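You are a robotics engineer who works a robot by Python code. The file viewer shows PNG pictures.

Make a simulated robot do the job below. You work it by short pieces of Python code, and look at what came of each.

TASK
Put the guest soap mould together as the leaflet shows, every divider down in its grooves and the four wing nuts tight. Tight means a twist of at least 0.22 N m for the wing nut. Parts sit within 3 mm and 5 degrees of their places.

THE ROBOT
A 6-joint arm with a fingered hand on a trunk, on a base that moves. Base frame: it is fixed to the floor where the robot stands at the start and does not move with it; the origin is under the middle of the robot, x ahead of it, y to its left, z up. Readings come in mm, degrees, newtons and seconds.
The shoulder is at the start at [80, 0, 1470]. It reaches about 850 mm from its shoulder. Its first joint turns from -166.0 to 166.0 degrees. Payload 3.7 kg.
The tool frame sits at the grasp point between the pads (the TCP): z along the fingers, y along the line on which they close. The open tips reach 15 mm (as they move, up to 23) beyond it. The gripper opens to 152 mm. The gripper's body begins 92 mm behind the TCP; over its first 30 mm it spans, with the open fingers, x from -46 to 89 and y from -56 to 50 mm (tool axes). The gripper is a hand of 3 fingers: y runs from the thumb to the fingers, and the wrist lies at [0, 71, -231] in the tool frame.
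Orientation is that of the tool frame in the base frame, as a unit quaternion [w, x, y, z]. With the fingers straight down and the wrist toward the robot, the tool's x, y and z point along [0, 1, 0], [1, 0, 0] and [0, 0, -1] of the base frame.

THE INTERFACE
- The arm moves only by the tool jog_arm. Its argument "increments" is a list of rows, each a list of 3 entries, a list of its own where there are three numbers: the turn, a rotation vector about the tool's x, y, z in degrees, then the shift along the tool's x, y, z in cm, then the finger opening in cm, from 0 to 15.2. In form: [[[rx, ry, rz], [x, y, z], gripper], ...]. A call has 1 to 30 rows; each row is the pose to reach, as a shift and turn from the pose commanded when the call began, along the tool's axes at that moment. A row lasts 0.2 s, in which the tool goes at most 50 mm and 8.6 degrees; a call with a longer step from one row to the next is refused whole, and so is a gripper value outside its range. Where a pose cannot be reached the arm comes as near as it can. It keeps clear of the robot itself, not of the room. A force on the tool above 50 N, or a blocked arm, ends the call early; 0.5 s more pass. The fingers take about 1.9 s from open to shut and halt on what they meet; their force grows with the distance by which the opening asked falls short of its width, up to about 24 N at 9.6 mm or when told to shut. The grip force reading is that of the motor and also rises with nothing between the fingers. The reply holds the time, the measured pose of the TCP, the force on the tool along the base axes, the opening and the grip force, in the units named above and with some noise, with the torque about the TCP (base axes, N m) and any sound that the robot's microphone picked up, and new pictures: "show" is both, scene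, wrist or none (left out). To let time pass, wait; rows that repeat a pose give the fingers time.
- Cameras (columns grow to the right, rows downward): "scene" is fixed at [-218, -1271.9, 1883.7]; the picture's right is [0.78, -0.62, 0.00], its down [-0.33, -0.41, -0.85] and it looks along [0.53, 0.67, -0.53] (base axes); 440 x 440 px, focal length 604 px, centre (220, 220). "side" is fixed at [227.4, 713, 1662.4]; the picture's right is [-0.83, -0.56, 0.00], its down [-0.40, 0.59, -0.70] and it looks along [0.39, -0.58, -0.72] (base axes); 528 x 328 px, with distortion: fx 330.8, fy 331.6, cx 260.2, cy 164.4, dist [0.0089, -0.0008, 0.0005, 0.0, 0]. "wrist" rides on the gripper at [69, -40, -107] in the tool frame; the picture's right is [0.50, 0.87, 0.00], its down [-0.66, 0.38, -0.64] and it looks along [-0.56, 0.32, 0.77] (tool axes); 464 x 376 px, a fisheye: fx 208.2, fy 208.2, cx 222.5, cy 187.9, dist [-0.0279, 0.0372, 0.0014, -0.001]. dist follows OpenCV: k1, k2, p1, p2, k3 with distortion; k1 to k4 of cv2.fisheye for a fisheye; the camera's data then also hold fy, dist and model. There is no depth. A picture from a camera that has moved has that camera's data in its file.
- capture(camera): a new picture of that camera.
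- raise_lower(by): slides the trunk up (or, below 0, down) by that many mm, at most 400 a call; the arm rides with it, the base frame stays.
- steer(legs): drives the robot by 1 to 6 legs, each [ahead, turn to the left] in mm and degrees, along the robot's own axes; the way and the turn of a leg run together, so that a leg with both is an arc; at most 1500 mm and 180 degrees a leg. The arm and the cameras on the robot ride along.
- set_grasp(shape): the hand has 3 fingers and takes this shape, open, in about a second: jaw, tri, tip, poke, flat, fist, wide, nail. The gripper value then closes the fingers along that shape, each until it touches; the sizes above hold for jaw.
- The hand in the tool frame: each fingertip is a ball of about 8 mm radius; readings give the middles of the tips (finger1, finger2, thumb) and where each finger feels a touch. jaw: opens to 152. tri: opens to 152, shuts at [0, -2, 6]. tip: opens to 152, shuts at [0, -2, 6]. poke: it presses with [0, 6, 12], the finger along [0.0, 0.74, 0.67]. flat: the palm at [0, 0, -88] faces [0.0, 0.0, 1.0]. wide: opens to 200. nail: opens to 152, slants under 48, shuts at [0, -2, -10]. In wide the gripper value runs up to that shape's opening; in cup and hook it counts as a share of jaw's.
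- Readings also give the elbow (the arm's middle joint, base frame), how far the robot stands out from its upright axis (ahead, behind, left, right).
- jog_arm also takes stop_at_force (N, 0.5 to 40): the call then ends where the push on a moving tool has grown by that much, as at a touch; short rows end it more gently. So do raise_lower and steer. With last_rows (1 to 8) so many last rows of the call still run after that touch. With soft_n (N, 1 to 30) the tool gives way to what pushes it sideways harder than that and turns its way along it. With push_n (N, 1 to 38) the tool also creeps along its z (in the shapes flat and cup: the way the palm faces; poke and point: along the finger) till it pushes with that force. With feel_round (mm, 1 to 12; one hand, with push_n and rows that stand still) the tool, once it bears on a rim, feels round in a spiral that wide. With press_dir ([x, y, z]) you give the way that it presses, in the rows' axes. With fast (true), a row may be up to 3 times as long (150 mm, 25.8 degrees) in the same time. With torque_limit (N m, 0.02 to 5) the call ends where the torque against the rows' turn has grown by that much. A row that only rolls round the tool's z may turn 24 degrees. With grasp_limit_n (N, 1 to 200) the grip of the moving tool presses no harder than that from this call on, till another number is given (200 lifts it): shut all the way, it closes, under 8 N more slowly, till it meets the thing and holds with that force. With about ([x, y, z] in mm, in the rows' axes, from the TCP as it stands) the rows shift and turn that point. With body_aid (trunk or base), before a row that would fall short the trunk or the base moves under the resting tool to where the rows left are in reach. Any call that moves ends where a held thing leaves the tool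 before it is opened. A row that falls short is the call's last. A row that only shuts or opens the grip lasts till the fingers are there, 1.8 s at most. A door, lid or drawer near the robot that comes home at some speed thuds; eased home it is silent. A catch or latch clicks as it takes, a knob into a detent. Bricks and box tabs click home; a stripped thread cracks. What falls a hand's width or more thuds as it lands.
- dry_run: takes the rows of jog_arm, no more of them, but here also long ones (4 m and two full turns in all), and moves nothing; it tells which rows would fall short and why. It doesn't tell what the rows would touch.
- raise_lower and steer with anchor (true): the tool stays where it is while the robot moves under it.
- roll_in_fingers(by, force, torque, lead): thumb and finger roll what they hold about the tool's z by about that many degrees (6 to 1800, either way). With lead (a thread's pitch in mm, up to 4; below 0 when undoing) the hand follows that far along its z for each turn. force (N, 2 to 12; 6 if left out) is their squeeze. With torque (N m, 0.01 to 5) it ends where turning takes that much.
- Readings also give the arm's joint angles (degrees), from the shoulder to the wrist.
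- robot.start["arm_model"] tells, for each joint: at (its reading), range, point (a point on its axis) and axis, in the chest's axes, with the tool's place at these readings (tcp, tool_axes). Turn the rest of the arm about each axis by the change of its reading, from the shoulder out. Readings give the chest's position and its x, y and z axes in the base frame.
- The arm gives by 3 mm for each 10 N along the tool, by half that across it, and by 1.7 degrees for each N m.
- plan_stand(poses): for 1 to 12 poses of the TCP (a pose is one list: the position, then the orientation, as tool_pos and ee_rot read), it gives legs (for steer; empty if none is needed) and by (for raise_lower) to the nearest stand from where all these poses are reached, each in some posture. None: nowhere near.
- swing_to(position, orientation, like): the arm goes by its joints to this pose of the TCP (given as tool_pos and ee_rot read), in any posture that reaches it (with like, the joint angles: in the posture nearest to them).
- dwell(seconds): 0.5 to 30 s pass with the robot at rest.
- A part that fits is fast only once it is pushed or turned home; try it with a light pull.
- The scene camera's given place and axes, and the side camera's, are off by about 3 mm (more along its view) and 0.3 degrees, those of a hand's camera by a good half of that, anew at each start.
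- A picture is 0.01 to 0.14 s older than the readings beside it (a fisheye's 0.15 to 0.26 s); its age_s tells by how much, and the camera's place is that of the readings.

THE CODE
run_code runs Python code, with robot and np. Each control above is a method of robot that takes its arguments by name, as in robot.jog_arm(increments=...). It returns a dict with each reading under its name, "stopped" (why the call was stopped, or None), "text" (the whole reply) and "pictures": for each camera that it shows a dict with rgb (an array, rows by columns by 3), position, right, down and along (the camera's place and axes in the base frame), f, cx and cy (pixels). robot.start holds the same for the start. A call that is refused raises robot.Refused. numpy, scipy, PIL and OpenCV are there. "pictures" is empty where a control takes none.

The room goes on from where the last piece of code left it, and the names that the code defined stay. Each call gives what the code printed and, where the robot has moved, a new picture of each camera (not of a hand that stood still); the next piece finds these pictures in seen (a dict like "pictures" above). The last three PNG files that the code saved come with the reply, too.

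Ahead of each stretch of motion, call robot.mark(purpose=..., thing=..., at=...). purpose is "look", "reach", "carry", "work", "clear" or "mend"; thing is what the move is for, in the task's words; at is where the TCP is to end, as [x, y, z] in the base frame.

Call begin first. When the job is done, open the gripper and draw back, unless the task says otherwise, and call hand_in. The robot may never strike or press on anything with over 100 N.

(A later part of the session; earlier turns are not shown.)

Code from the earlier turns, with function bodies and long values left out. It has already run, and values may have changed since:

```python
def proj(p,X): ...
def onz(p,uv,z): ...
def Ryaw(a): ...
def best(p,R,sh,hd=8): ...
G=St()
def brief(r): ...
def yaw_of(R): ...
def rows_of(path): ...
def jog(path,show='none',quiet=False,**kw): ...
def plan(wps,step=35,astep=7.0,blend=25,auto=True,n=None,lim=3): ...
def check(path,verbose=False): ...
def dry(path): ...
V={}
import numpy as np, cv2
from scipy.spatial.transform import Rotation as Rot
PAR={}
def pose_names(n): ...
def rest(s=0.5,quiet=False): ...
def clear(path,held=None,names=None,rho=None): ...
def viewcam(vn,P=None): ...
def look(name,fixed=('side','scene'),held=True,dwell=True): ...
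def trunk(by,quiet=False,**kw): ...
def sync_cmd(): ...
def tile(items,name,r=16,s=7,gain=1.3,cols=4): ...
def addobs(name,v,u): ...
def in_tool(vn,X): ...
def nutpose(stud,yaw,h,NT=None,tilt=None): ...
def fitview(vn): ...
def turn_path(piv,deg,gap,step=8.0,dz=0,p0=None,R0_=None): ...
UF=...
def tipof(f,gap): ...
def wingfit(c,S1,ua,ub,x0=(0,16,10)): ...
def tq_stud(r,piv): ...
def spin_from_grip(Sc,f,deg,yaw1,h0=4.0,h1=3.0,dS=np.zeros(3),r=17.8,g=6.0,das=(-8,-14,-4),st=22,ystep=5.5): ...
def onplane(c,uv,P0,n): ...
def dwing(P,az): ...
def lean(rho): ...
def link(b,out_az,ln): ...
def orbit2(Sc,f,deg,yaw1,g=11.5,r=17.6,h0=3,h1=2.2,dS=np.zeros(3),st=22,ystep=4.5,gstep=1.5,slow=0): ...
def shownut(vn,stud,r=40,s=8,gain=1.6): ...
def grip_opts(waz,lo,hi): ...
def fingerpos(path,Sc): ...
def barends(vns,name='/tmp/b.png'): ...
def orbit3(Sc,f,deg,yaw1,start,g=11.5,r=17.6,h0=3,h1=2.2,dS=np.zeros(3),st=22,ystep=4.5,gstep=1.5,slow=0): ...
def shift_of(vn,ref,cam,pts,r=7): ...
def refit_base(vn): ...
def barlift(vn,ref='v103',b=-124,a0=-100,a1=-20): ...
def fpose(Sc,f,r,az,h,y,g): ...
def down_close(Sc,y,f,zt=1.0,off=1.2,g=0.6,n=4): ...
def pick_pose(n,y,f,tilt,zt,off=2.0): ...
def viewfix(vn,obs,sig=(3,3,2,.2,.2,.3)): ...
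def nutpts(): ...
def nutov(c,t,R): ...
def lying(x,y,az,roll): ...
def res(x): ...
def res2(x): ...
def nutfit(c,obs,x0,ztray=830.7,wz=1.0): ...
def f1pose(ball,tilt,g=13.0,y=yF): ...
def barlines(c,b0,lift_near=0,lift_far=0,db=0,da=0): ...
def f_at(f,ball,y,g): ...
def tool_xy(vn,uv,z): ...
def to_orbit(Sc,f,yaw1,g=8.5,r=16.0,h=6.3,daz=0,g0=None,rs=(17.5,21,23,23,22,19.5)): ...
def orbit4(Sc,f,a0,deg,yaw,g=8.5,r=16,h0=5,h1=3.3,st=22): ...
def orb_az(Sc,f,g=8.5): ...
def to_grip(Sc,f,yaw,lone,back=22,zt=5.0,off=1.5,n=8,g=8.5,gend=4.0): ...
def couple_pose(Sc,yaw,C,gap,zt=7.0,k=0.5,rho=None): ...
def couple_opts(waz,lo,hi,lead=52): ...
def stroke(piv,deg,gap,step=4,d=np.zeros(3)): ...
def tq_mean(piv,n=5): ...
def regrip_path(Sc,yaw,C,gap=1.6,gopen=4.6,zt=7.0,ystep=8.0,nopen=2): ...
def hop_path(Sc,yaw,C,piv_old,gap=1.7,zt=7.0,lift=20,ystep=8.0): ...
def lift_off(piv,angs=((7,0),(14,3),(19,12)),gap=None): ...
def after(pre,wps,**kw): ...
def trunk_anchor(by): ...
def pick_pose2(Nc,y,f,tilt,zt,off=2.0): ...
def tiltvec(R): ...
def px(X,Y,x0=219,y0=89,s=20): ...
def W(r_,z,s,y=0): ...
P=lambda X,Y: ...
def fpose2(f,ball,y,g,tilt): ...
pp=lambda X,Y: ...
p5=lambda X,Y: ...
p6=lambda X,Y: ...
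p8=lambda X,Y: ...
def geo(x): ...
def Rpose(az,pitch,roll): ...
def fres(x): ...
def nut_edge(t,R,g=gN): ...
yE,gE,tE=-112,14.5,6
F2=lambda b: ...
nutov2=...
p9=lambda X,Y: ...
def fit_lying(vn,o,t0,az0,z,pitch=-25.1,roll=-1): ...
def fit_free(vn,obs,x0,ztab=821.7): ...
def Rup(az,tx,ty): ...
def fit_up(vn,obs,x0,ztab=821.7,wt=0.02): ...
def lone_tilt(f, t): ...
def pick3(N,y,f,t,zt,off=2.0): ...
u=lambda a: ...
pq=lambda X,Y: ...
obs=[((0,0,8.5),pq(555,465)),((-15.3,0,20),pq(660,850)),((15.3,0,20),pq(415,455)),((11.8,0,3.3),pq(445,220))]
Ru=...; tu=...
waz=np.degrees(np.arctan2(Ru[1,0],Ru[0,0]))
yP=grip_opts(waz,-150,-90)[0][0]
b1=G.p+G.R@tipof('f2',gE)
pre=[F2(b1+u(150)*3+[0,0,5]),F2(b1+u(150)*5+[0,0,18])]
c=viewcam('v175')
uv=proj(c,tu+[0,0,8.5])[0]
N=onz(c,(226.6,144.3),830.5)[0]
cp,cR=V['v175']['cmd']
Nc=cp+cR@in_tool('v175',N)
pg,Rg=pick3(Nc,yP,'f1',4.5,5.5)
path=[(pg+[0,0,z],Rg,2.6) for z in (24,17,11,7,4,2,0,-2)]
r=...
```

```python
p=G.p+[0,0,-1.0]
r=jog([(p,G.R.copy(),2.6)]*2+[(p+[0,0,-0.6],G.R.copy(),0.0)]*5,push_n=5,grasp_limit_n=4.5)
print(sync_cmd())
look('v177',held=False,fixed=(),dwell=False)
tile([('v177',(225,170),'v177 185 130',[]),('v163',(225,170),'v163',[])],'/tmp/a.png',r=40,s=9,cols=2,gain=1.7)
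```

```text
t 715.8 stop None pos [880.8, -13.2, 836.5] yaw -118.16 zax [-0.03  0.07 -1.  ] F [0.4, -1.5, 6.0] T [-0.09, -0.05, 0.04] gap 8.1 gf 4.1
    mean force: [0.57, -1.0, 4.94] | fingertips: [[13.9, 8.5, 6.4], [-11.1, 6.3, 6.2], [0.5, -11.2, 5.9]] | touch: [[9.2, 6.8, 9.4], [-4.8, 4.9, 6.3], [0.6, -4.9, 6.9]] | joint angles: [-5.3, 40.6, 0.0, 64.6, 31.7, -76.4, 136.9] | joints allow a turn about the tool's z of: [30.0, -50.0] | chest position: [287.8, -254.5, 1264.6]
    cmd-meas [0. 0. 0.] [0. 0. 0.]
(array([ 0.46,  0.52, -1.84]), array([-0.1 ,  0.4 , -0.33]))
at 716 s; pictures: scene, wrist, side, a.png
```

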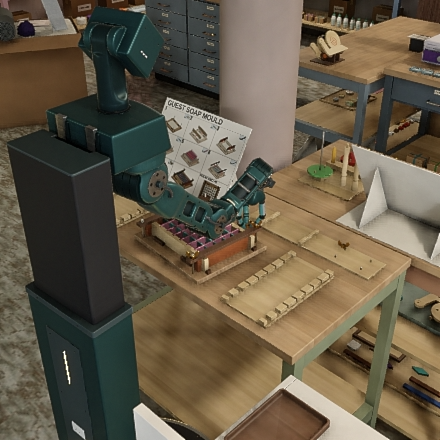

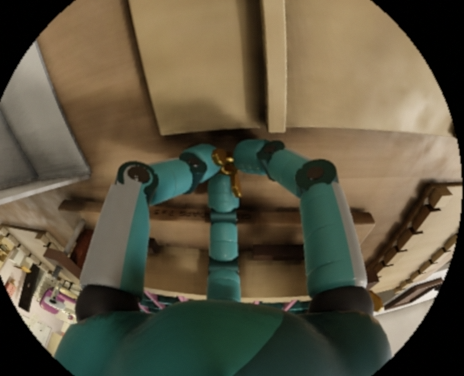

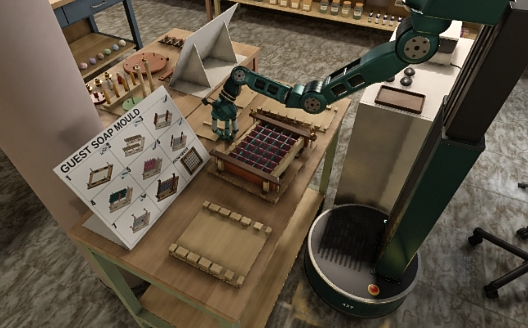

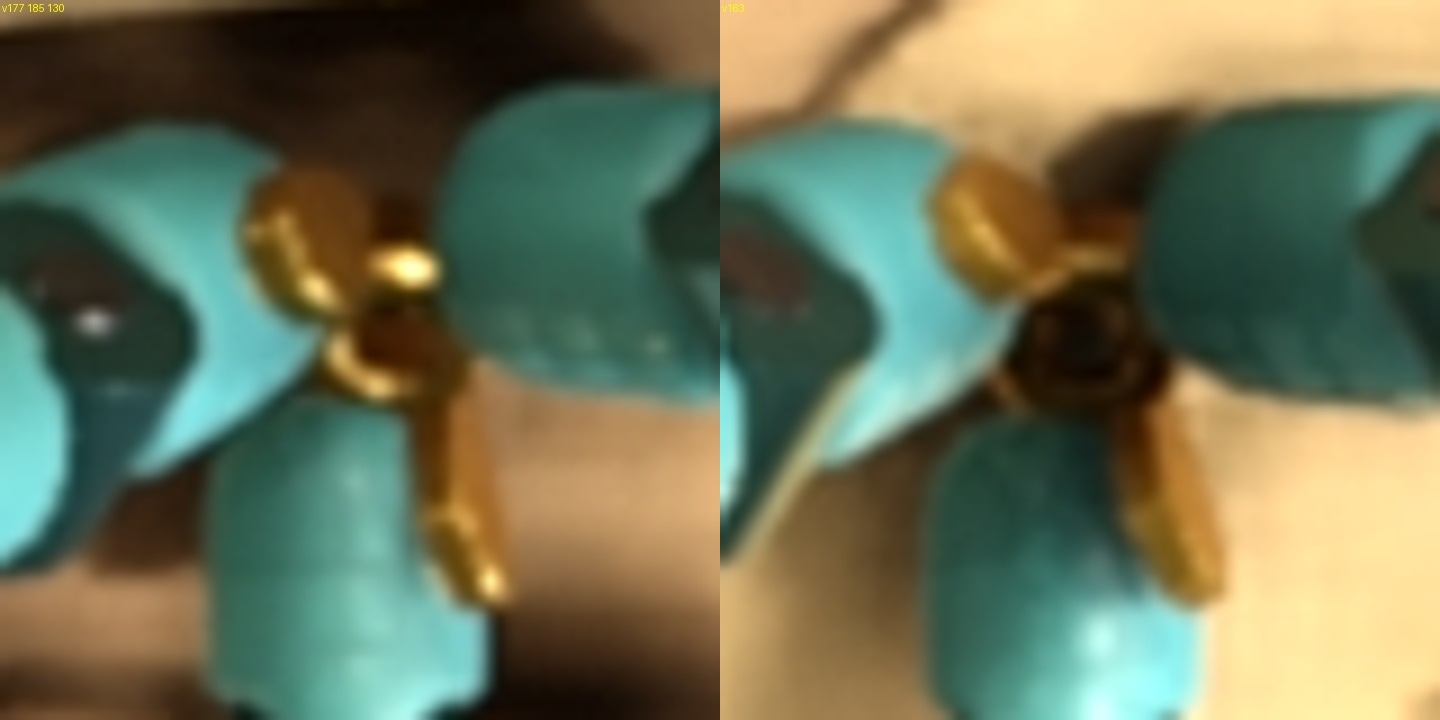

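```python
robot.mark(purpose='carry',thing='third wing nut',at=[569,118,915])
Rpick=G.R.copy(); p=G.p.copy()
path=[(p+[0,0,z],Rpick,0.0) for z in (3,8,14)]
r=jog(path); look('v178',held=False,fixed=()); brief(G.last)
tile([('v178',(225,170),'v178 185 130',[]),('v177',(225,170),'v177',[])],'/tmp/a.png',r=40,s=9,cols=2,gain=1.7)
```

```text
t 716.8 stop None pos [880.7, -13.4, 848.8] yaw -118.27 zax [-0.04  0.07 -1.  ] F [-0.2, 0.3, 0.8] T [-0.02, 0.03, 0.02] gap 7.9 gf 4.4
    fingertips: [[13.9, 8.5, 6.4], [-11.1, 6.3, 6.2], [0.1, -10.3, 7.1]] | touch: [[7.7, 5.9, 7.7], [-5.1, 4.6, 6.9], [0.9, -5.2, 7.2]] | joint angles: [-5.3, 40.8, 0.0, 66.8, 31.5, -78.5, 138.3] | joints allow a turn about the tool's z of: [30.0, -50.0] | chest position: [288.7, -253.8, 1264.5]
    cmd-meas [ 0.56  0.72 -0.14] [-0.18  0.07 -0.22]
t 717.3 stop None pos [880.7, -13.5, 848.8] yaw -118.27 zax [-0.04  0.07 -1.  ] F [0.6, -0.9, -0.3] T [-0.01, -0.03, 0.02] gap 7.9 gf 4.2
    mean force: [-0.13, -0.15, 0.1] | fingertips: [[13.9, 8.5, 6.4], [-11.1, 6.3, 6.2], [0.1, -10.3, 7.1]] | touch: [[8.5, 6.3, 6.8], [-5.0, 4.6, 5.1], [1.3, -5.1, 7.6]] | joint angles: [-5.3, 40.9, 0.0, 66.7, 31.5, -78.5, 138.3] | chest position: [288.6, -253.9, 1264.5]
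at 717 s; pictures: scene, wrist, side, a.png
```

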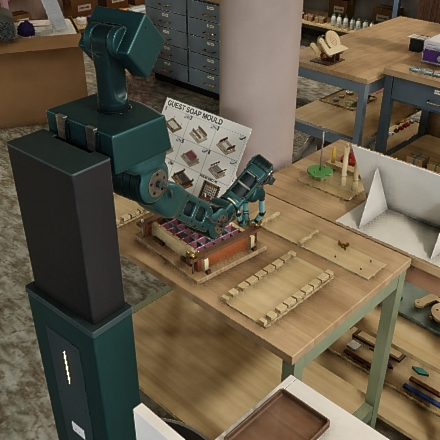

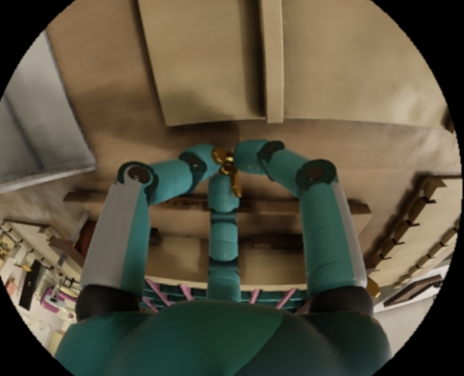

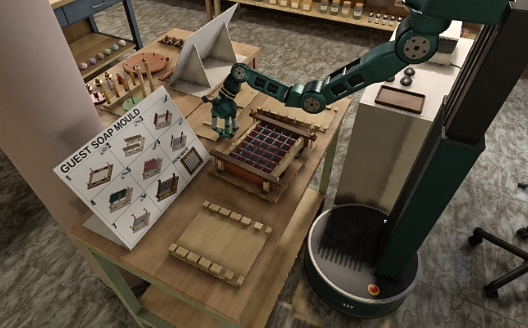

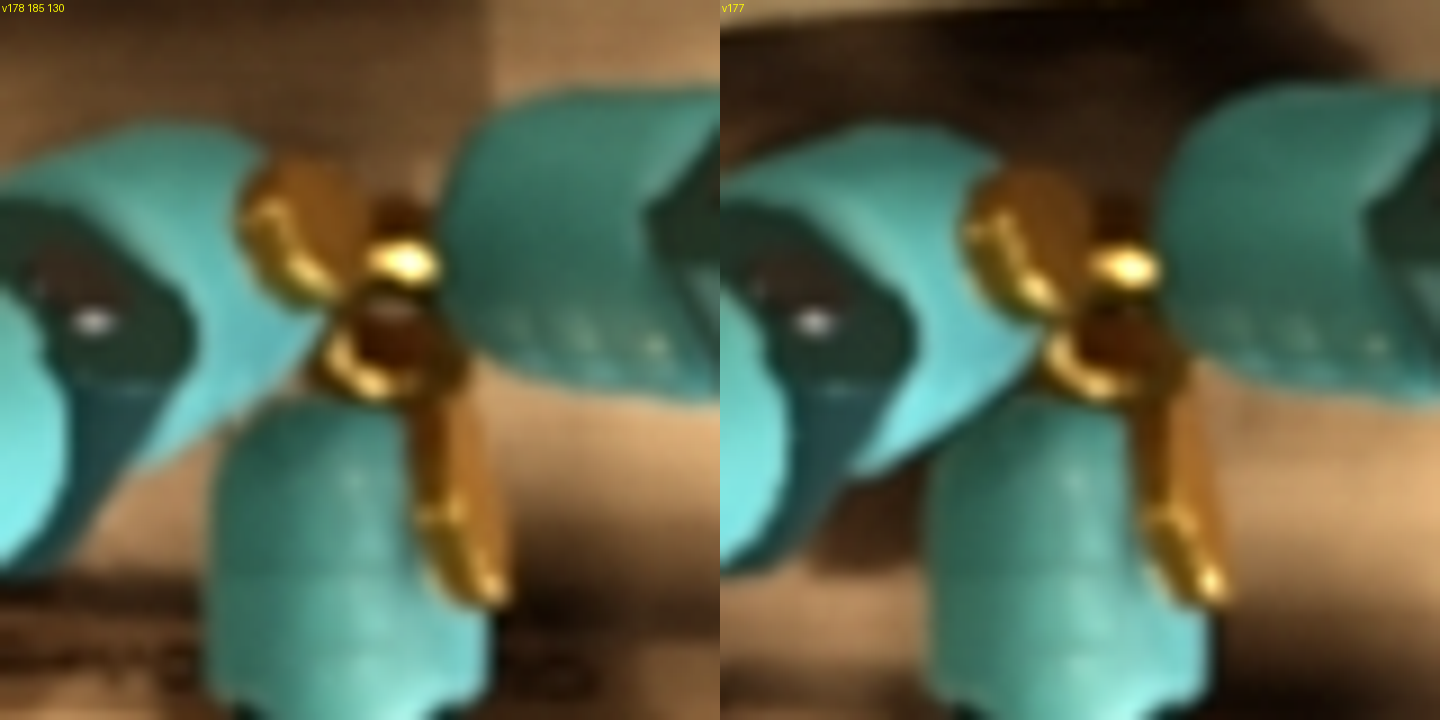

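```python
r=rest(1.5); look('v179',held=False,fixed=(),dwell=False)
tile([('v179',(225,170),'v179 185 130',[]),('v178',(225,170),'v178',[])],'/tmp/a.png',r=40,s=9,cols=2,gain=1.7)
def pshift(a,b,x,y,r=4):
    A=V[a]['rgb'].astype(np.float32); B=V[b]['rgb'].astype(np.float32); Tm=cv2.getRectSubPix(A,(2*r+1,2*r+1),(x,y)); bs=None
    for dx in np.arange(-3,3.01,0.1):
        for dy in np.arange(-3,3.01,0.1):
            e=np.var(cv2.getRectSubPix(B,(2*r+1,2*r+1),(x+dx,y+dy))-Tm)
            if bs is None or e<bs[0]: bs=(e,dx,dy)
    return np.round(bs[1:],1)
for xy in ((215,156),(229,160),(225,171),(236,190)): print(xy,pshift('v177','v178',*xy),pshift('v178','v179',*xy))
```

```text
t 718.8 stop None pos [880.7, -13.5, 848.7] yaw -118.27 zax [-0.04  0.07 -1.  ] F [0.0, -0.6, -0.7] T [0.01, 0.01, -0.01] gap 7.1 gf 4.6
    mean force: [-0.06, -0.04, -0.22] | fingertips: [[13.9, 8.5, 6.4], [-10.6, 6.1, 7.2], [0.1, -10.3, 7.1]] | touch: [[7.8, 5.8, 7.1], [-4.8, 4.6, 6.6], [0.7, -5.2, 8.3]] | joint angles: [-5.3, 40.9, 0.0, 66.7, 31.5, -78.5, 138.3] | chest position: [288.6, -253.9, 1264.5]
(215, 156) [-0.7 -1.8] [0.4 0.8]
(229, 160) [-0.3 -0.6] [-0.1  0. ]
(225, 171) [-0.2 -0.1] [-0.1 -0.1]
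(236, 190) [-0.2  0.3] [-0.2  0.3]
at 719 s; pictures: scene, wrist, side, a.png
```

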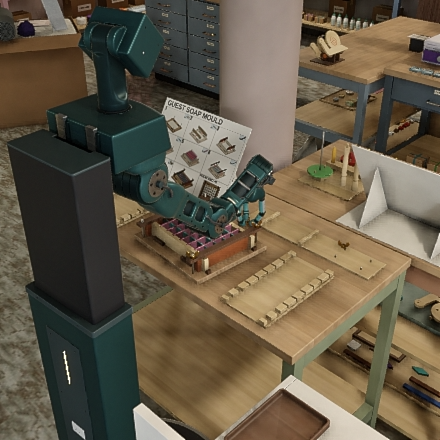

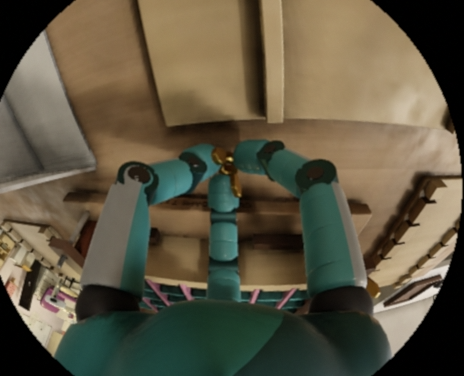

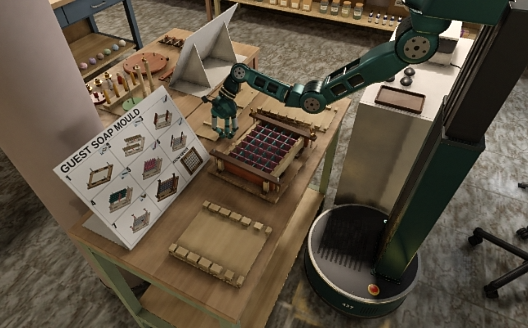

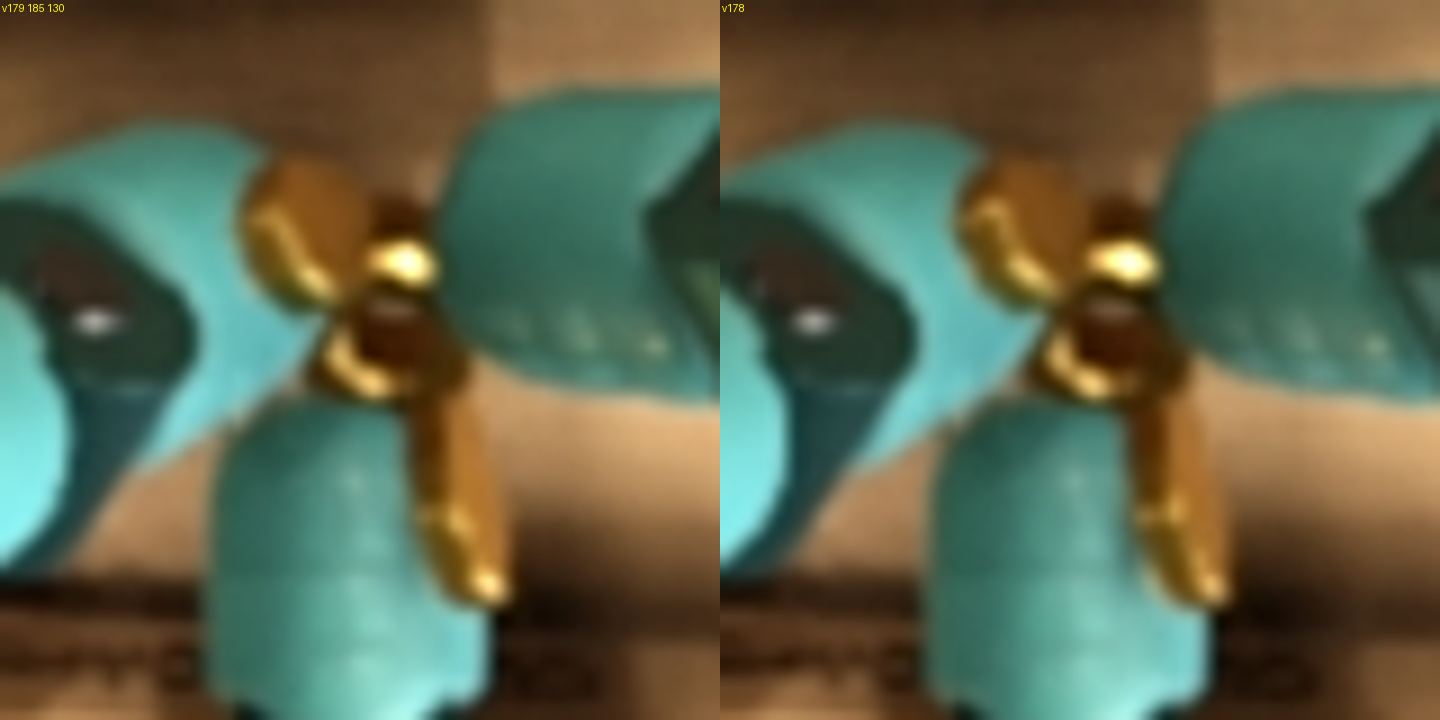

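```python
ax=Rpick.T@np.array([0,0,-1.]); top=tool_xy('v179',(228.4,166.8),7.0); NT=top+8.7*ax; TIL4=Rot.align_vectors([[0,0,1.]],[ax])[0].as_matrix(); print(ax,top,NT)
by=135
sv=(G.p.copy(),G.sh.copy()); G.p=G.p+[0,0,by]; G.sh=G.sh+[0,0,by]
ph,Rh=nutpose('SNL',-40,13,NT,TIL4); tv=tiltvec(Rh); t0=tiltvec(G.R)
path=plan([(np.array([838,160,975.]),-100,0.0,t0*0.7+tv*0.3),(np.array([640,172,962.]),-56,0.0,t0*0.2+tv*0.8),(ph+[4,8,10],-43,0.0,tv),(ph,-40,0.0,tv)],step=40,auto=False,blend=60)
clear(path); m=check(path,True); G.p,G.sh=sv
```

```text
[0.07 0.04 1.  ] [3.62 2.65 7.  ] [ 4.21  2.99 15.67]
79:leaflet/h 64:leaflet/h 43:leaflet/h 41:leaflet/h 48:leaflet/h 49:stud/h 52:stud/h 63:BL_/h 62:BL_/h 61:BL_/h 58:BL_/h 51:BL_/h 31:stud/h 19:stud/h 11:stud/h
[877.   5. 983.] -117 tilt 4 0.0 [ -7.  42.  65.  31. -78. 138.]
[868.  42. 981.] -113 tilt 4 0.0 [-11.  44.  61.  31. -76. 137.]
[859.  78. 979.] -109 tilt 4 0.0 [-15.  46.  55.  32. -73. 135.]
[849. 114. 977.] -105 tilt 4 0.0 [-18.  50.  47.  33. -70. 132.]
[829. 144. 975.] -99 tilt 4 0.0 [-22.  52.  43.  34. -70. 128.]
[802. 159. 973.] -92 tilt 4 0.0 [-24.  50.  46.  35. -73. 126.]
[773. 164. 971.] -86 tilt 3 0.0 [-26.  46.  53.  36. -78. 124.]
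[744. 166. 969.] -79 tilt 3 0.0 [-28.  43.  59.  37. -84. 122.]
[714. 167. 967.] -73 tilt 4 0.0 [-30.  40.  65.  39. -88. 120.]
[685. 169. 965.] -66 tilt 4 0.0 [-32.  38.  69.  40. -92. 118.]
[654. 167. 962.] -59 tilt 4 0.0 [-34.  35.  74.  41. -97. 116.]
[623. 158. 958.] -53 tilt 4 0.0 [ -36.   31.   79.   43. -101.  114.]
[591. 139. 952.] -47 tilt 4 0.0 [ -37.   27.   86.   44. -106.  112.]
[570. 123. 944.] -42 tilt 4 0.0 [ -38.   23.   91.   45. -109.  111.]
[566. 117. 937.] -40 tilt 4 0.0 [ -38.   22.   91.   46. -110.  108.]
rows 15 min margin 5.3
at 719 s; pictures: none, as the robot has not moved
```

```python
r=trunk(by,quiet=True); print(r['stopped'],r['fingertips'],r['touch'])
t=robot.dry_run(increments=rows_of(path))['text']; print(t[:80])
if not r['stopped'] and t.startswith('every'):
    r=jog(path); look('v180',held=False,fixed=()); brief(G.last); shownut('v180','SNL')
```

```text
None [[14.4, 8.7, 6.9], [-10.0, 6.6, 7.1], [0.3, -10.8, 6.4]] [[7.8, 6.9, 7.7], [-5.2, 5.0, 7.7], [0.0, -4.6, 6.9]]
every row is in reach
fingertips at the last pose, as now bent (base frame): [[5
t 724.4 stop None pos [564.6, 115.7, 936.1] yaw -39.90 zax [-0.07 -0.03 -1.  ] F [0.5, 0.4, -0.6] T [-0.02, 0.02, -0.01] gap 7.9 gf 4.9
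    fingertips: [[13.6, 8.0, 6.4], [-11.8, 5.6, 7.5], [0.3, -10.8, 6.4]] | touch: [[7.7, 6.3, 6.5], [-5.2, 4.8, 6.9], [1.2, -5.3, 8.1]] | joint angles: [-38.3, 21.7, 0.0, 91.0, 45.4, -109.7, 108.2] | joints allow a turn about the tool's z of: [70.0, -10.0] | chest position: [290.1, -252.5, 1397.6]
    cmd-meas [1.05 1.05 1.07] [-0.02  0.13 -0.1 ]
t 725.0 stop None pos [564.8, 115.6, 936.2] yaw -39.90 zax [-0.07 -0.03 -1.  ] F [-1.2, 0.1, 0.3] T [0.02, 0.02, -0.01] gap 8.4 gf 4.7
    mean force: [-0.34, 0.29, -0.1] | fingertips: [[13.6, 8.0, 6.4], [-10.7, 5.9, 5.3], [0.3, -10.8, 6.4]] | touch: [[8.3, 6.4, 7.2], [-4.9, 5.1, 7.1], [1.2, -5.3, 8.2]] | joint angles: [-38.2, 21.8, 0.0, 90.9, 45.4, -109.6, 108.3] | chest position: [289.9, -252.7, 1397.6]
scores [4156, 4154, 4148, 4148, 4129, 4028]
n 920 median |r| 0.29 
stud in tool [ 5.5   4.08 25.49] [230.87 151.49]
at 725 s; pictures: scene, wrist, side, a.png
```

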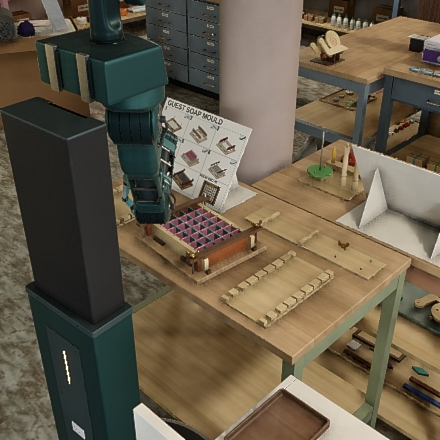

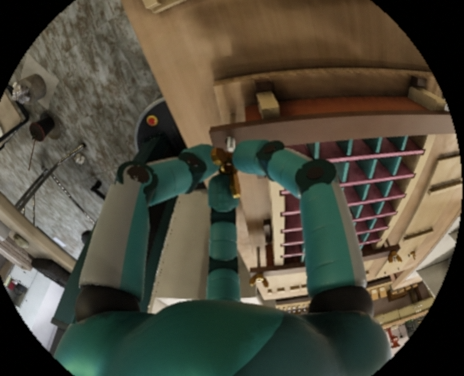

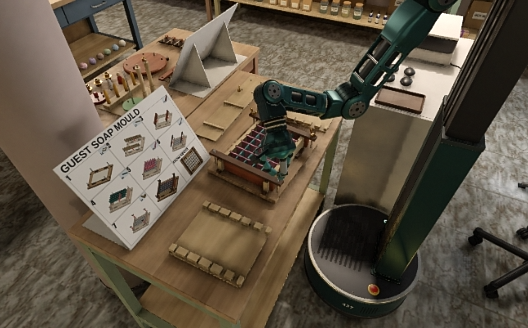

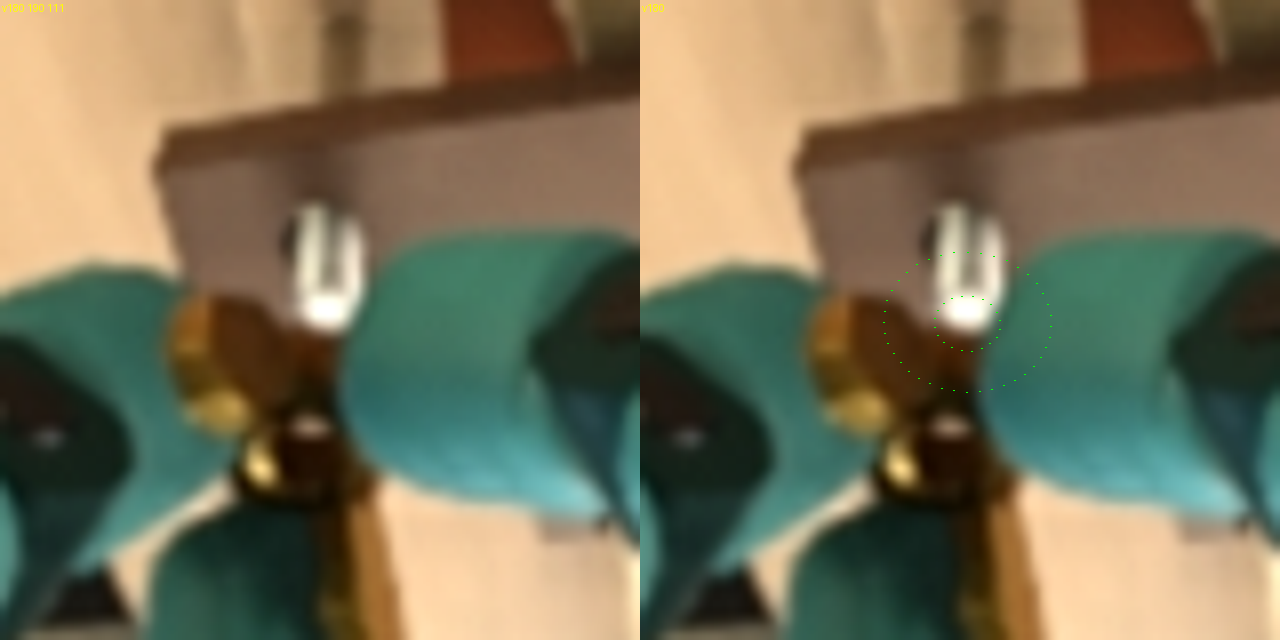

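```python
top=tool_xy('v180',(228.1,167.2),7.0); NT=top+8.7*ax
st_=tool_xy('v180',(231.0,150.4),25.9); print(NT,st_)
Sc=G.p+G.R@st_; print('Sc',Sc)
R=G.R.copy(); at=lambda h:(Sc+[0,0,h]-R@NT,R,0.0)
print(at(10)[0]-G.p)
path=[at(h) for h in (7,4,2,0,-2,-4,-6,-8,-9.5)]
if check(path)>2:
    r=jog(path,stop_at_force=3)
    if r['stopped']: print(sync_cmd())
    print('h',(G.p+G.R@NT-Sc).round(1))
    look('v181',held=False,fixed=()); brief(G.last); shownut('v181','SNL')
```

```text
[ 3.84  2.98 15.67] [ 6.14  3.82 25.9 ]
Sc [570.6  118.29 910.78]
[ 1.36  0.94 -0.38]
rows 9 min margin 5.5
t 727.2 stop None pos [566.6, 116.6, 915.5] yaw -40.05 zax [-0.07 -0.03 -1.  ] F [0.1, 0.0, 0.9] T [-0.02, 0.0, 0.0] gap 7.5 gf 4.8
    fingertips: [[11.8, 6.6, 6.8], [-9.4, 5.8, 5.9], [-0.4, -9.9, 6.1]] | touch: [[8.2, 6.2, 7.4], [-6.2, 5.1, 6.7], [0.8, -5.8, 6.7]] | joint angles: [-38.1, 21.2, 0.0, 87.2, 44.4, -106.7, 105.0] | joints allow a turn about the tool's z of: [70.0, -10.0] | chest position: [289.6, -252.9, 1397.6]
    cmd-meas [0.42 1.09 1.78] [0.29 0.02 0.04]
h [ 0.   0.  -9.5]
t 727.7 stop None pos [566.6, 116.6, 915.7] yaw -40.05 zax [-0.07 -0.03 -1.  ] F [-0.5, -0.8, -0.2] T [0.02, -0.01, -0.03] gap 7.5 gf 4.0
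    mean force: [-0.94, -0.29, -0.03] | fingertips: [[11.8, 6.6, 6.8], [-9.4, 5.8, 5.9], [-0.4, -9.9, 6.1]] | touch: [[8.0, 5.8, 8.0], [-6.2, 4.3, 7.0], [1.6, -5.2, 6.9]] | joint angles: [-38.1, 21.2, 0.0, 87.2, 44.4, -106.7, 105.0] | chest position: [289.6, -252.9, 1397.6]
scores [4294, 4288, 4281, 4278, 3629, 3452]
n 937 median |r| 0.26 
stud in tool [2.85 2.39 5.25] [227.5 169. ]
at 728 s; pictures: scene, wrist, side, a.png
```

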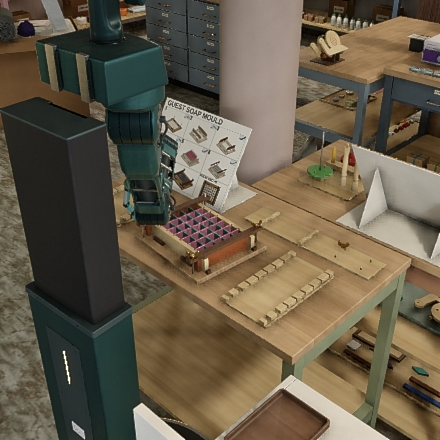

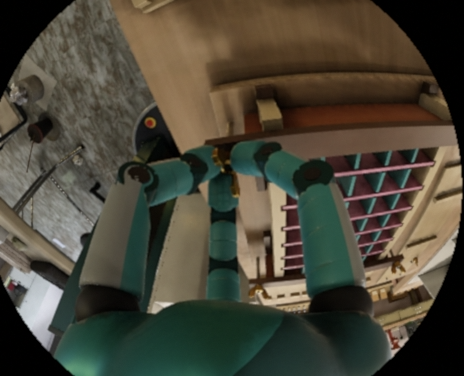

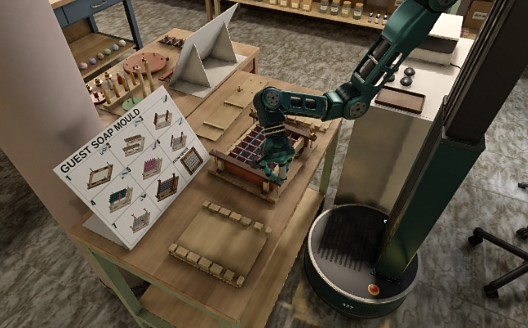

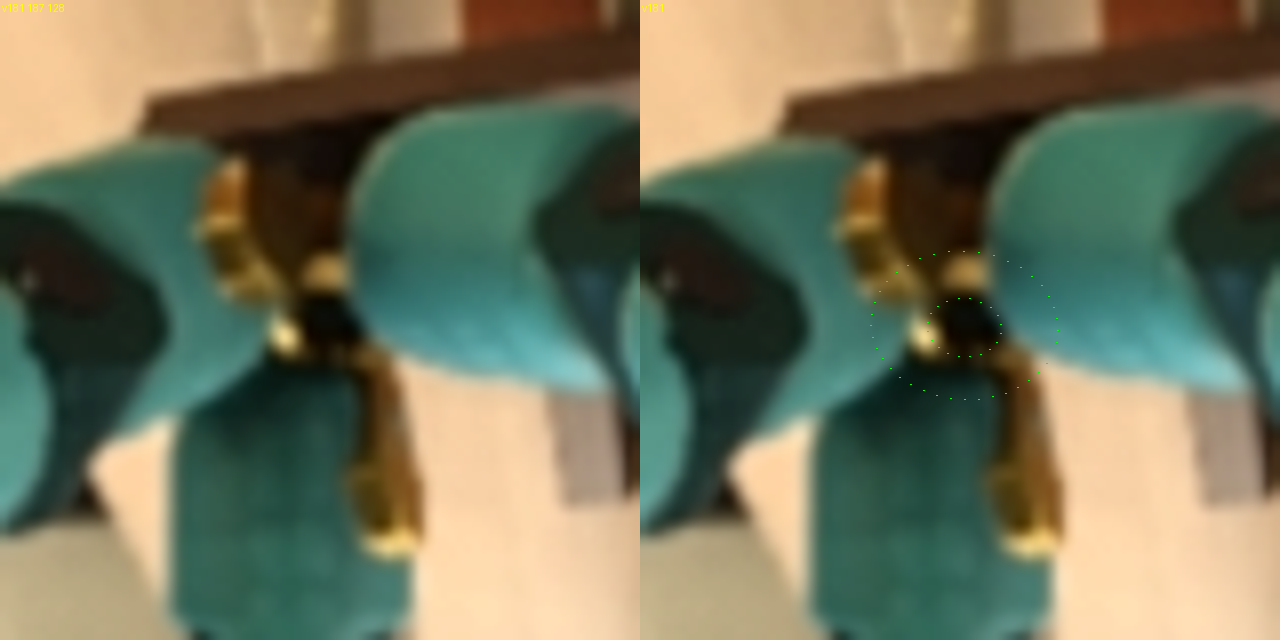

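```python
robot.mark(purpose='work',thing='wing nut (near left)',at=[567,117,914])
piv=np.array([3.0,2.4,6.5])
path=turn_path(piv,-66,0.0,step=7); dry(path)
if check(path)>2:
    r=jog([(G.p.copy(),G.R.copy(),0.0)]+path,push_n=3); print('tq',tq_stud(r,piv)); print(sync_cmd())
    look('v182',held=False,fixed=()); brief(G.last); print('tq',tq_stud(G.last,piv)); shownut('v182','SNL')
```

```text
every row is in reach
fingertips at the last pose, as now bent (base frame): [[577.0, 111.0, 910.0], [556.0, 118.0, 911.0], [570.0, 130.0, 911.0]]
rows 11 min margin 7.9
t 730.6 stop None pos [567.5, 119.3, 914.5] yaw -106.11 zax [-0.05  0.06 -1.  ] F [0.0, -1.6, 3.3] T [-0.03, -0.03, 0.01] gap 6.6 gf 4.2
    fingertips: [[13.0, 7.1, 5.7], [-9.4, 5.8, 5.9], [0.3, -9.1, 5.9]] | touch: [[8.8, 6.2, 6.4], [-5.3, 5.2, 7.0], [2.0, -4.8, 5.6]] | joint angles: [-43.6, 8.4, 0.0, 105.7, 16.1, -74.6, 163.8] | joints allow a turn about the tool's z of: [0.0, -80.0] | chest position: [288.0, -254.6, 1400.1]
    cmd-meas [0. 0. 0.] [0. 0. 0.]
tq 0.012967112208760671
(array([-0.03,  0.87, -0.82]), array([-0.1 ,  0.  ,  0.11]))
t 731.1 stop None pos [567.5, 119.3, 914.4] yaw -106.00 zax [-0.05  0.06 -1.  ] F [0.6, -0.7, 3.7] T [-0.01, -0.03, -0.01] gap 6.6 gf 4.3
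    mean force: [-1.04, -0.89, 3.07] | fingertips: [[13.0, 7.1, 5.7], [-9.4, 5.8, 5.9], [0.3, -9.1, 5.9]] | touch: [[8.3, 5.7, 6.8], [-4.9, 4.4, 6.5], [1.9, -5.0, 6.5]] | joint angles: [-43.7, 8.3, 0.0, 105.8, 16.0, -74.6, 163.9] | chest position: [288.2, -254.4, 1400.1]
tq -0.010337046139494474
scores [4026, 3680, 3658, 3657, 3598, 2509]
n 791 median |r| 0.21 
stud in tool [2.48 0.47 7.59] [224.63 166.17]
at 731 s; pictures: scene, wrist, side, a.png
```

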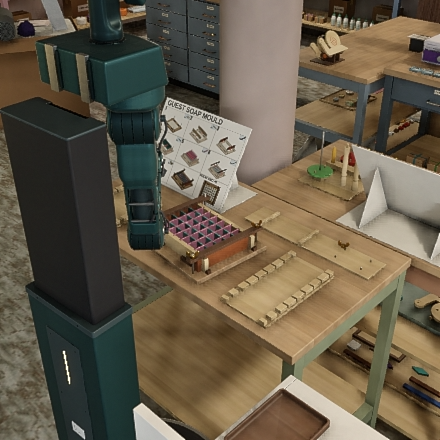

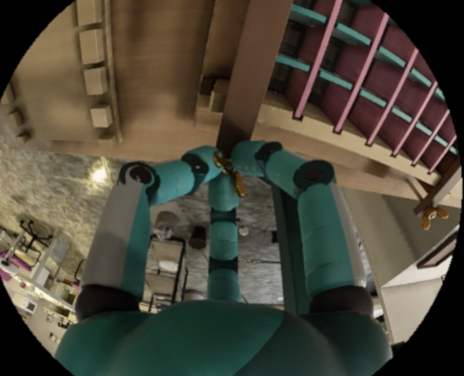

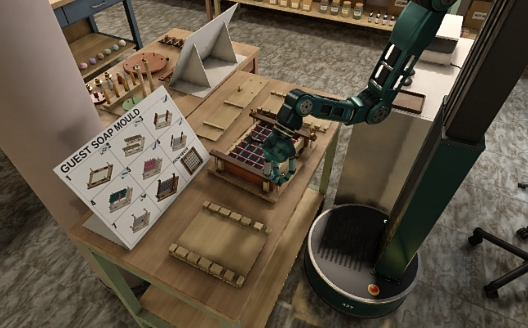

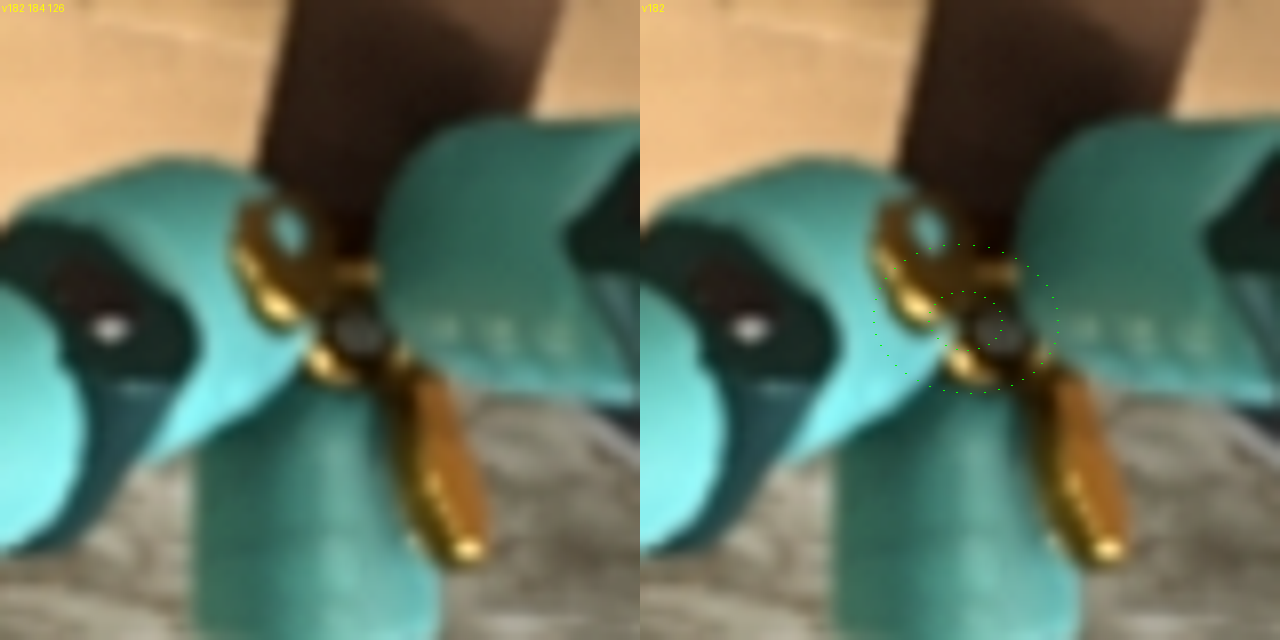

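```python
st_=tool_xy('v182',(228.75,167.9),7.0); Sc=G.p+G.R@st_; print(st_,Sc)
def to_orbit(Sc,f,yaw1,g=8.5,r=16.0,h=6.3,daz=0,g0=0.9,rs=(17.5,21,23,23,22,19.5)):
    y0=yaw_of(G.R); tv=tiltvec(G.R)
    b=G.p+G.R@tipof(f,g0)-Sc; a0=np.degrees(np.arctan2(b[1],b[0])); out=[]
    rr=list(rs)+[r]; n=len(rr)
    for i in range(n):
        gg=min(g,g0+1.4*(i+1)); s=i/(n-1); R=Rot.from_rotvec(np.radians(tv)*max(0,1-i/3)).as_matrix()@Ryaw(y0+(yaw1-y0)*s); a=np.radians(a0+daz*s)
        hh=b[2]+(h-b[2])*min(1,i/3)
        sh=np.tan(np.radians(lean(8+5*gg)))*4*s
        out.append((Sc+[rr[i]*np.cos(a),rr[i]*np.sin(a),hh]-R@(tipof(f,gg)+UF[f]*sh),R,gg))
    return out
for f in ('f1','f2'):
    for y in (-100,-90,-80,-70):
        pre=to_orbit(Sc,f,y); a0=np.degrees(np.arctan2(*(pre[-1][0]+pre[-1][1]@tipof(f,8.5)-Sc)[[1,0]])); orb=orbit4(Sc,f,a0,380,y,h0=6.3,h1=5)
        t=robot.dry_run(increments=rows_of((pre+orb)[:30]))['text'].split('\n')[0]
        print(f,y,t[:100],round(min(best(p,R,G.sh,G.hd)[0] for p,R,g in pre+orb),1))
```

```text
[2.98 3.3  7.  ] [569.04 116.59 906.37]
f1 -100 every row is in reach 3.8
f1 -90 every row is in reach 8.6
f1 -80 every row is in reach 8.6
f1 -70 every row is in reach 8.6
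f2 -100 every row is in reach 8.6
f2 -90 every row is in reach 8.6
f2 -80 every row is in reach 8.6
f2 -70 every row is in reach 8.6
at 731 s; pictures: scene, wrist, side
```

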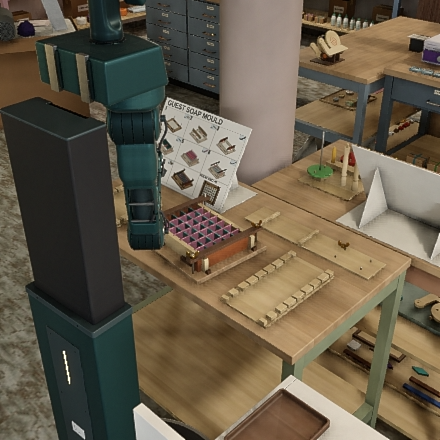

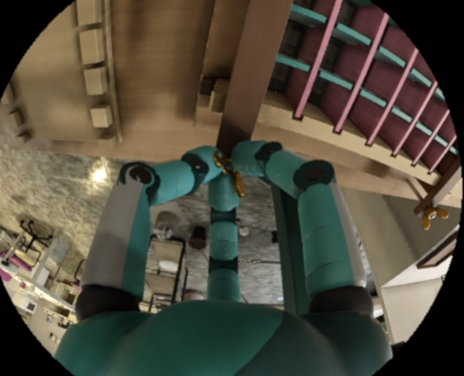

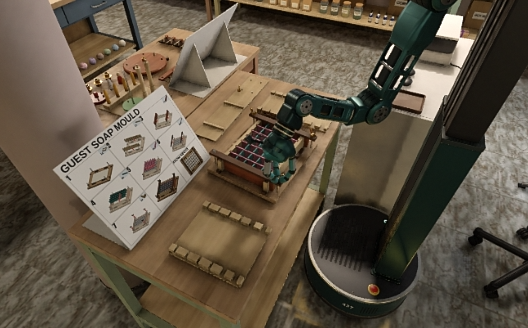

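```python
Sc=np.array([569.3,116.9,907.6]); yO=-92
pre=to_orbit(Sc,'f1',yO,daz=-15)
fingerpos(pre,Sc)
if check(pre)>2:
    r=jog(pre,quiet=True); brief(r)
    a0=orb_az(Sc,'f1'); print(a0)
    orb=orbit4(Sc,'f1',a0[0],520,yO,h0=6.3,h1=5.0)
    if not r['stopped'] and check(orb)>2:
        r=jog(orb,stop_at_force=6.0)
        if r['stopped']: print(sync_cmd())
    print(orb_az(Sc,'f1'))
    look('v183',held=False,fixed=()); brief(G.last); shownut('v183','SNL')
```

```text
2.3 ['f1 r18 az-39 h-1', 'f2 r19 az-174 h1', 'th r22 az76 h1']
3.7 ['f1 r21 az-42 h2', 'f2 r29 az-174 h4', 'th r30 az85 h4']
5.1 ['f1 r22 az-45 h4', 'f2 r41 az-174 h5', 'th r39 az94 h5']
6.5 ['f1 r22 az-47 h6', 'f2 r55 az-175 h6', 'th r50 az102 h6']
7.9 ['f1 r21 az-50 h6', 'f2 r69 az-175 h6', 'th r63 az108 h6']
8.5 ['f1 r18 az-53 h6', 'f2 r77 az-174 h6', 'th r70 az113 h6']
8.5 ['f1 r14 az-57 h6', 'f2 r80 az-173 h6', 'th r73 az117 h6']
rows 7 min margin 8.6
t 733.1 stop None pos [534.9, 130.6, 920.5] yaw -92.06 zax [-0. -0. -1.] F [-1.7, 0.4, 0.1] T [0.01, 0.03, 0.01] gap 86.5 gf 0.0
    fingertips: [[50.4, 28.9, 5.3], [-42.7, 23.4, 5.5], [-0.6, -50.4, 5.8]] | joint angles: [-49.8, 9.3, 0.0, 106.4, 17.1, -79.3, 155.7] | joints allow a turn about the tool's z of: [10.0, -70.0] | chest position: [289.0, -254.1, 1399.2]
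(np.float64(-54.46816339957638), np.float64(16.000000000000014), np.float64(6.2999999999999545))
rows 24 min margin 12.1
t 739.4 stop None pos [510.0, 150.7, 917.9] yaw -92.41 zax [-0. -0. -1.] F [-1.2, -3.1, 1.6] T [-0.03, -0.04, -0.21] gap 82.2 gf 0.0
    fingertips: [[39.5, 23.5, 6.1], [-43.7, 25.0, 6.9], [0.0, -50.9, 6.0]] | touch: [[51.0, 22.5, -0.5], -, -] | joint angles: [-54.8, 10.6, 0.0, 104.3, 13.9, -77.6, 160.3] | joints allow a turn about the tool's z of: [10.0, -80.0] | chest position: [288.6, -254.5, 1399.3]
    cmd-meas [1.89 2.89 0.7 ] [ 0.11 -0.12  0.41]
(np.float64(145.53183660042353), np.float64(15.999999999999963), np.float64(5.0))
t 739.9 stop None pos [509.7, 151.9, 918.0] yaw -92.41 zax [-0.  0. -1.] F [-3.3, -1.3, 1.8] T [-0.04, -0.06, -0.15] gap 83.3 gf 0.1
    mean force: [-2.41, -1.65, 1.67] | fingertips: [[40.5, 23.6, 6.5], [-43.7, 25.0, 6.9], [0.0, -50.9, 6.0]] | touch: [[51.5, 22.8, -0.4], -, -] | joint angles: [-54.8, 10.7, 0.0, 104.2, 13.9, -77.4, 160.3] | chest position: [288.7, -254.8, 1398.7]
scores [3481, 3481, 3471, 2716, 2651, 2648]
n 686 median |r| 0.20 
stud in tool [60.61 32.49  7.05] [317.42 122.12]
at 740 s; pictures: scene, wrist, side, a.png
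```

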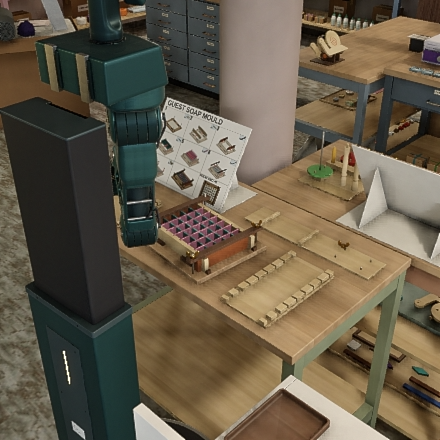

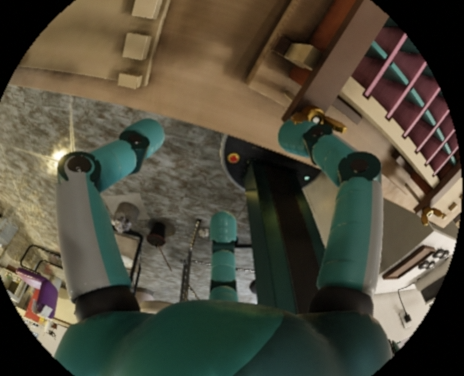

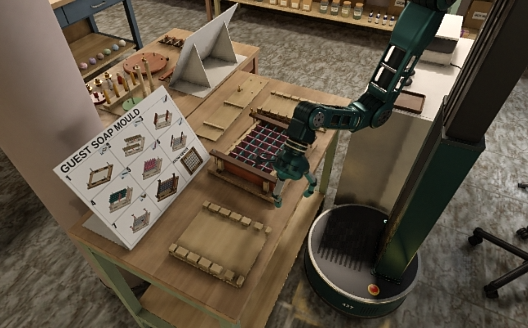

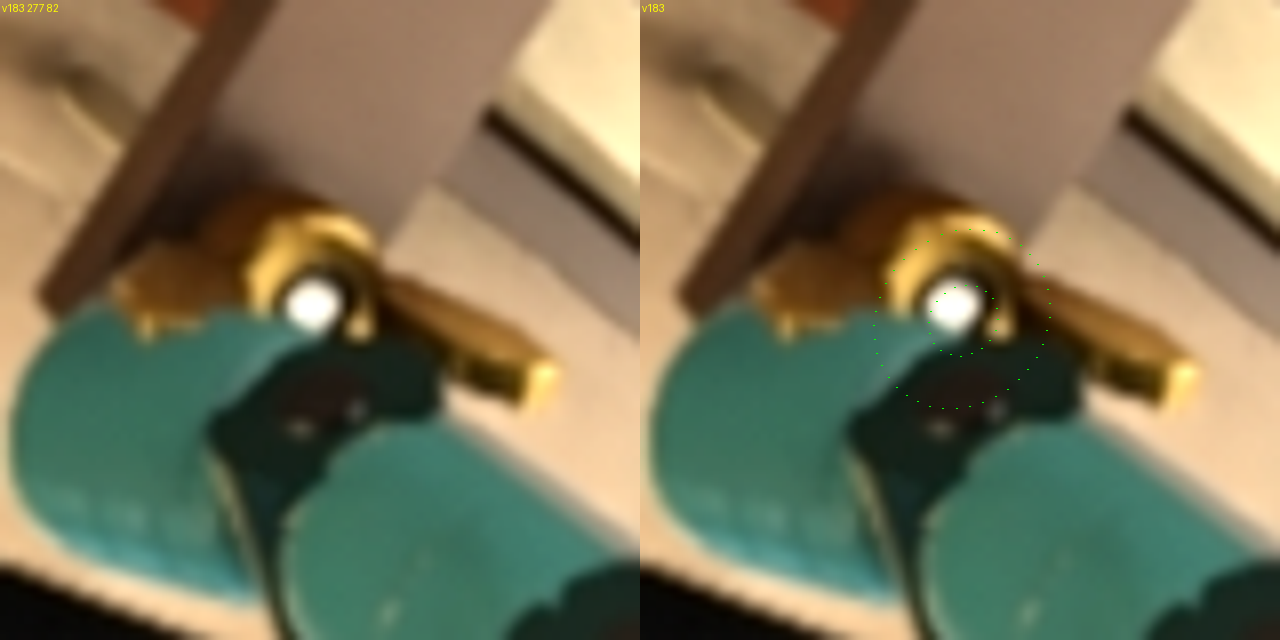

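```python
c=viewcam('v183'); S1=onz(c,(316.1,120.1),905.5)[0]; print(wingfit(c,S1,np.array([297.6,122.6]),np.array([342,129.5])))
a0=orb_az(Sc,'f1')
orb=orbit4(Sc+[0,0,0.4],'f1',a0[0],740,yO,h0=5.0,h1=3.0,st=24.7); print(len(orb))
if check(orb)>2:
    r=jog(orb,stop_at_force=6.5)
    if r['stopped']: print(sync_cmd())
    print(orb_az(Sc,'f1'))
    look('v184',held=False); brief(G.last); shownut('v184','SNL')
```

```text
(array([114.7,  15.6,   8.5]), array([ 0.37, -0.41,  0.46, -0.39]))
30
rows 30 min margin 12.1
t 748.6 stop None pos [514.7, 153.6, 917.4] yaw -92.41 zax [-0. -0. -1.] F [-1.7, -1.8, 1.1] T [-0.04, -0.02, -0.21] gap 82.1 gf 0.1
    fingertips: [[39.5, 23.5, 6.3], [-43.7, 25.0, 6.9], [0.0, -50.9, 6.0]] | touch: [[51.8, 22.8, 1.7], -, -] | joint angles: [-54.5, 11.4, 0.0, 103.0, 14.1, -77.1, 159.9] | joints allow a turn about the tool's z of: [10.0, -80.0] | chest position: [288.7, -255.0, 1398.7]
    cmd-meas [ 1.08  3.95 -0.4 ] [ 0.23 -0.12  0.41]
(np.float64(125.5318366004236), np.float64(16.00000000000003), np.float64(3.3999999999999773))
t 749.1 stop None pos [513.5, 156.1, 917.1] yaw -92.29 zax [-0. -0. -1.] F [-3.4, 0.1, 0.7] T [-0.02, 0.0, -0.13] gap 83.5 gf 0.1
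    mean force: [-2.43, -1.52, 0.52] | fingertips: [[41.6, 22.8, 6.6], [-43.7, 25.0, 6.9], [0.0, -50.9, 6.0]] | touch: [[54.0, 25.1, 1.0], -, -] | joint angles: [-54.5, 11.4, 0.0, 102.9, 14.2, -77.0, 159.9] | chest position: [288.7, -254.5, 1398.6]
scores [3446, 3446, 3409, 3405, 3401, 2638]
n 664 median |r| 0.16 
stud in tool [57.21 36.88  6.06] [319.31 130.52]
at 750 s; pictures: scene, wrist, side, a.png
```

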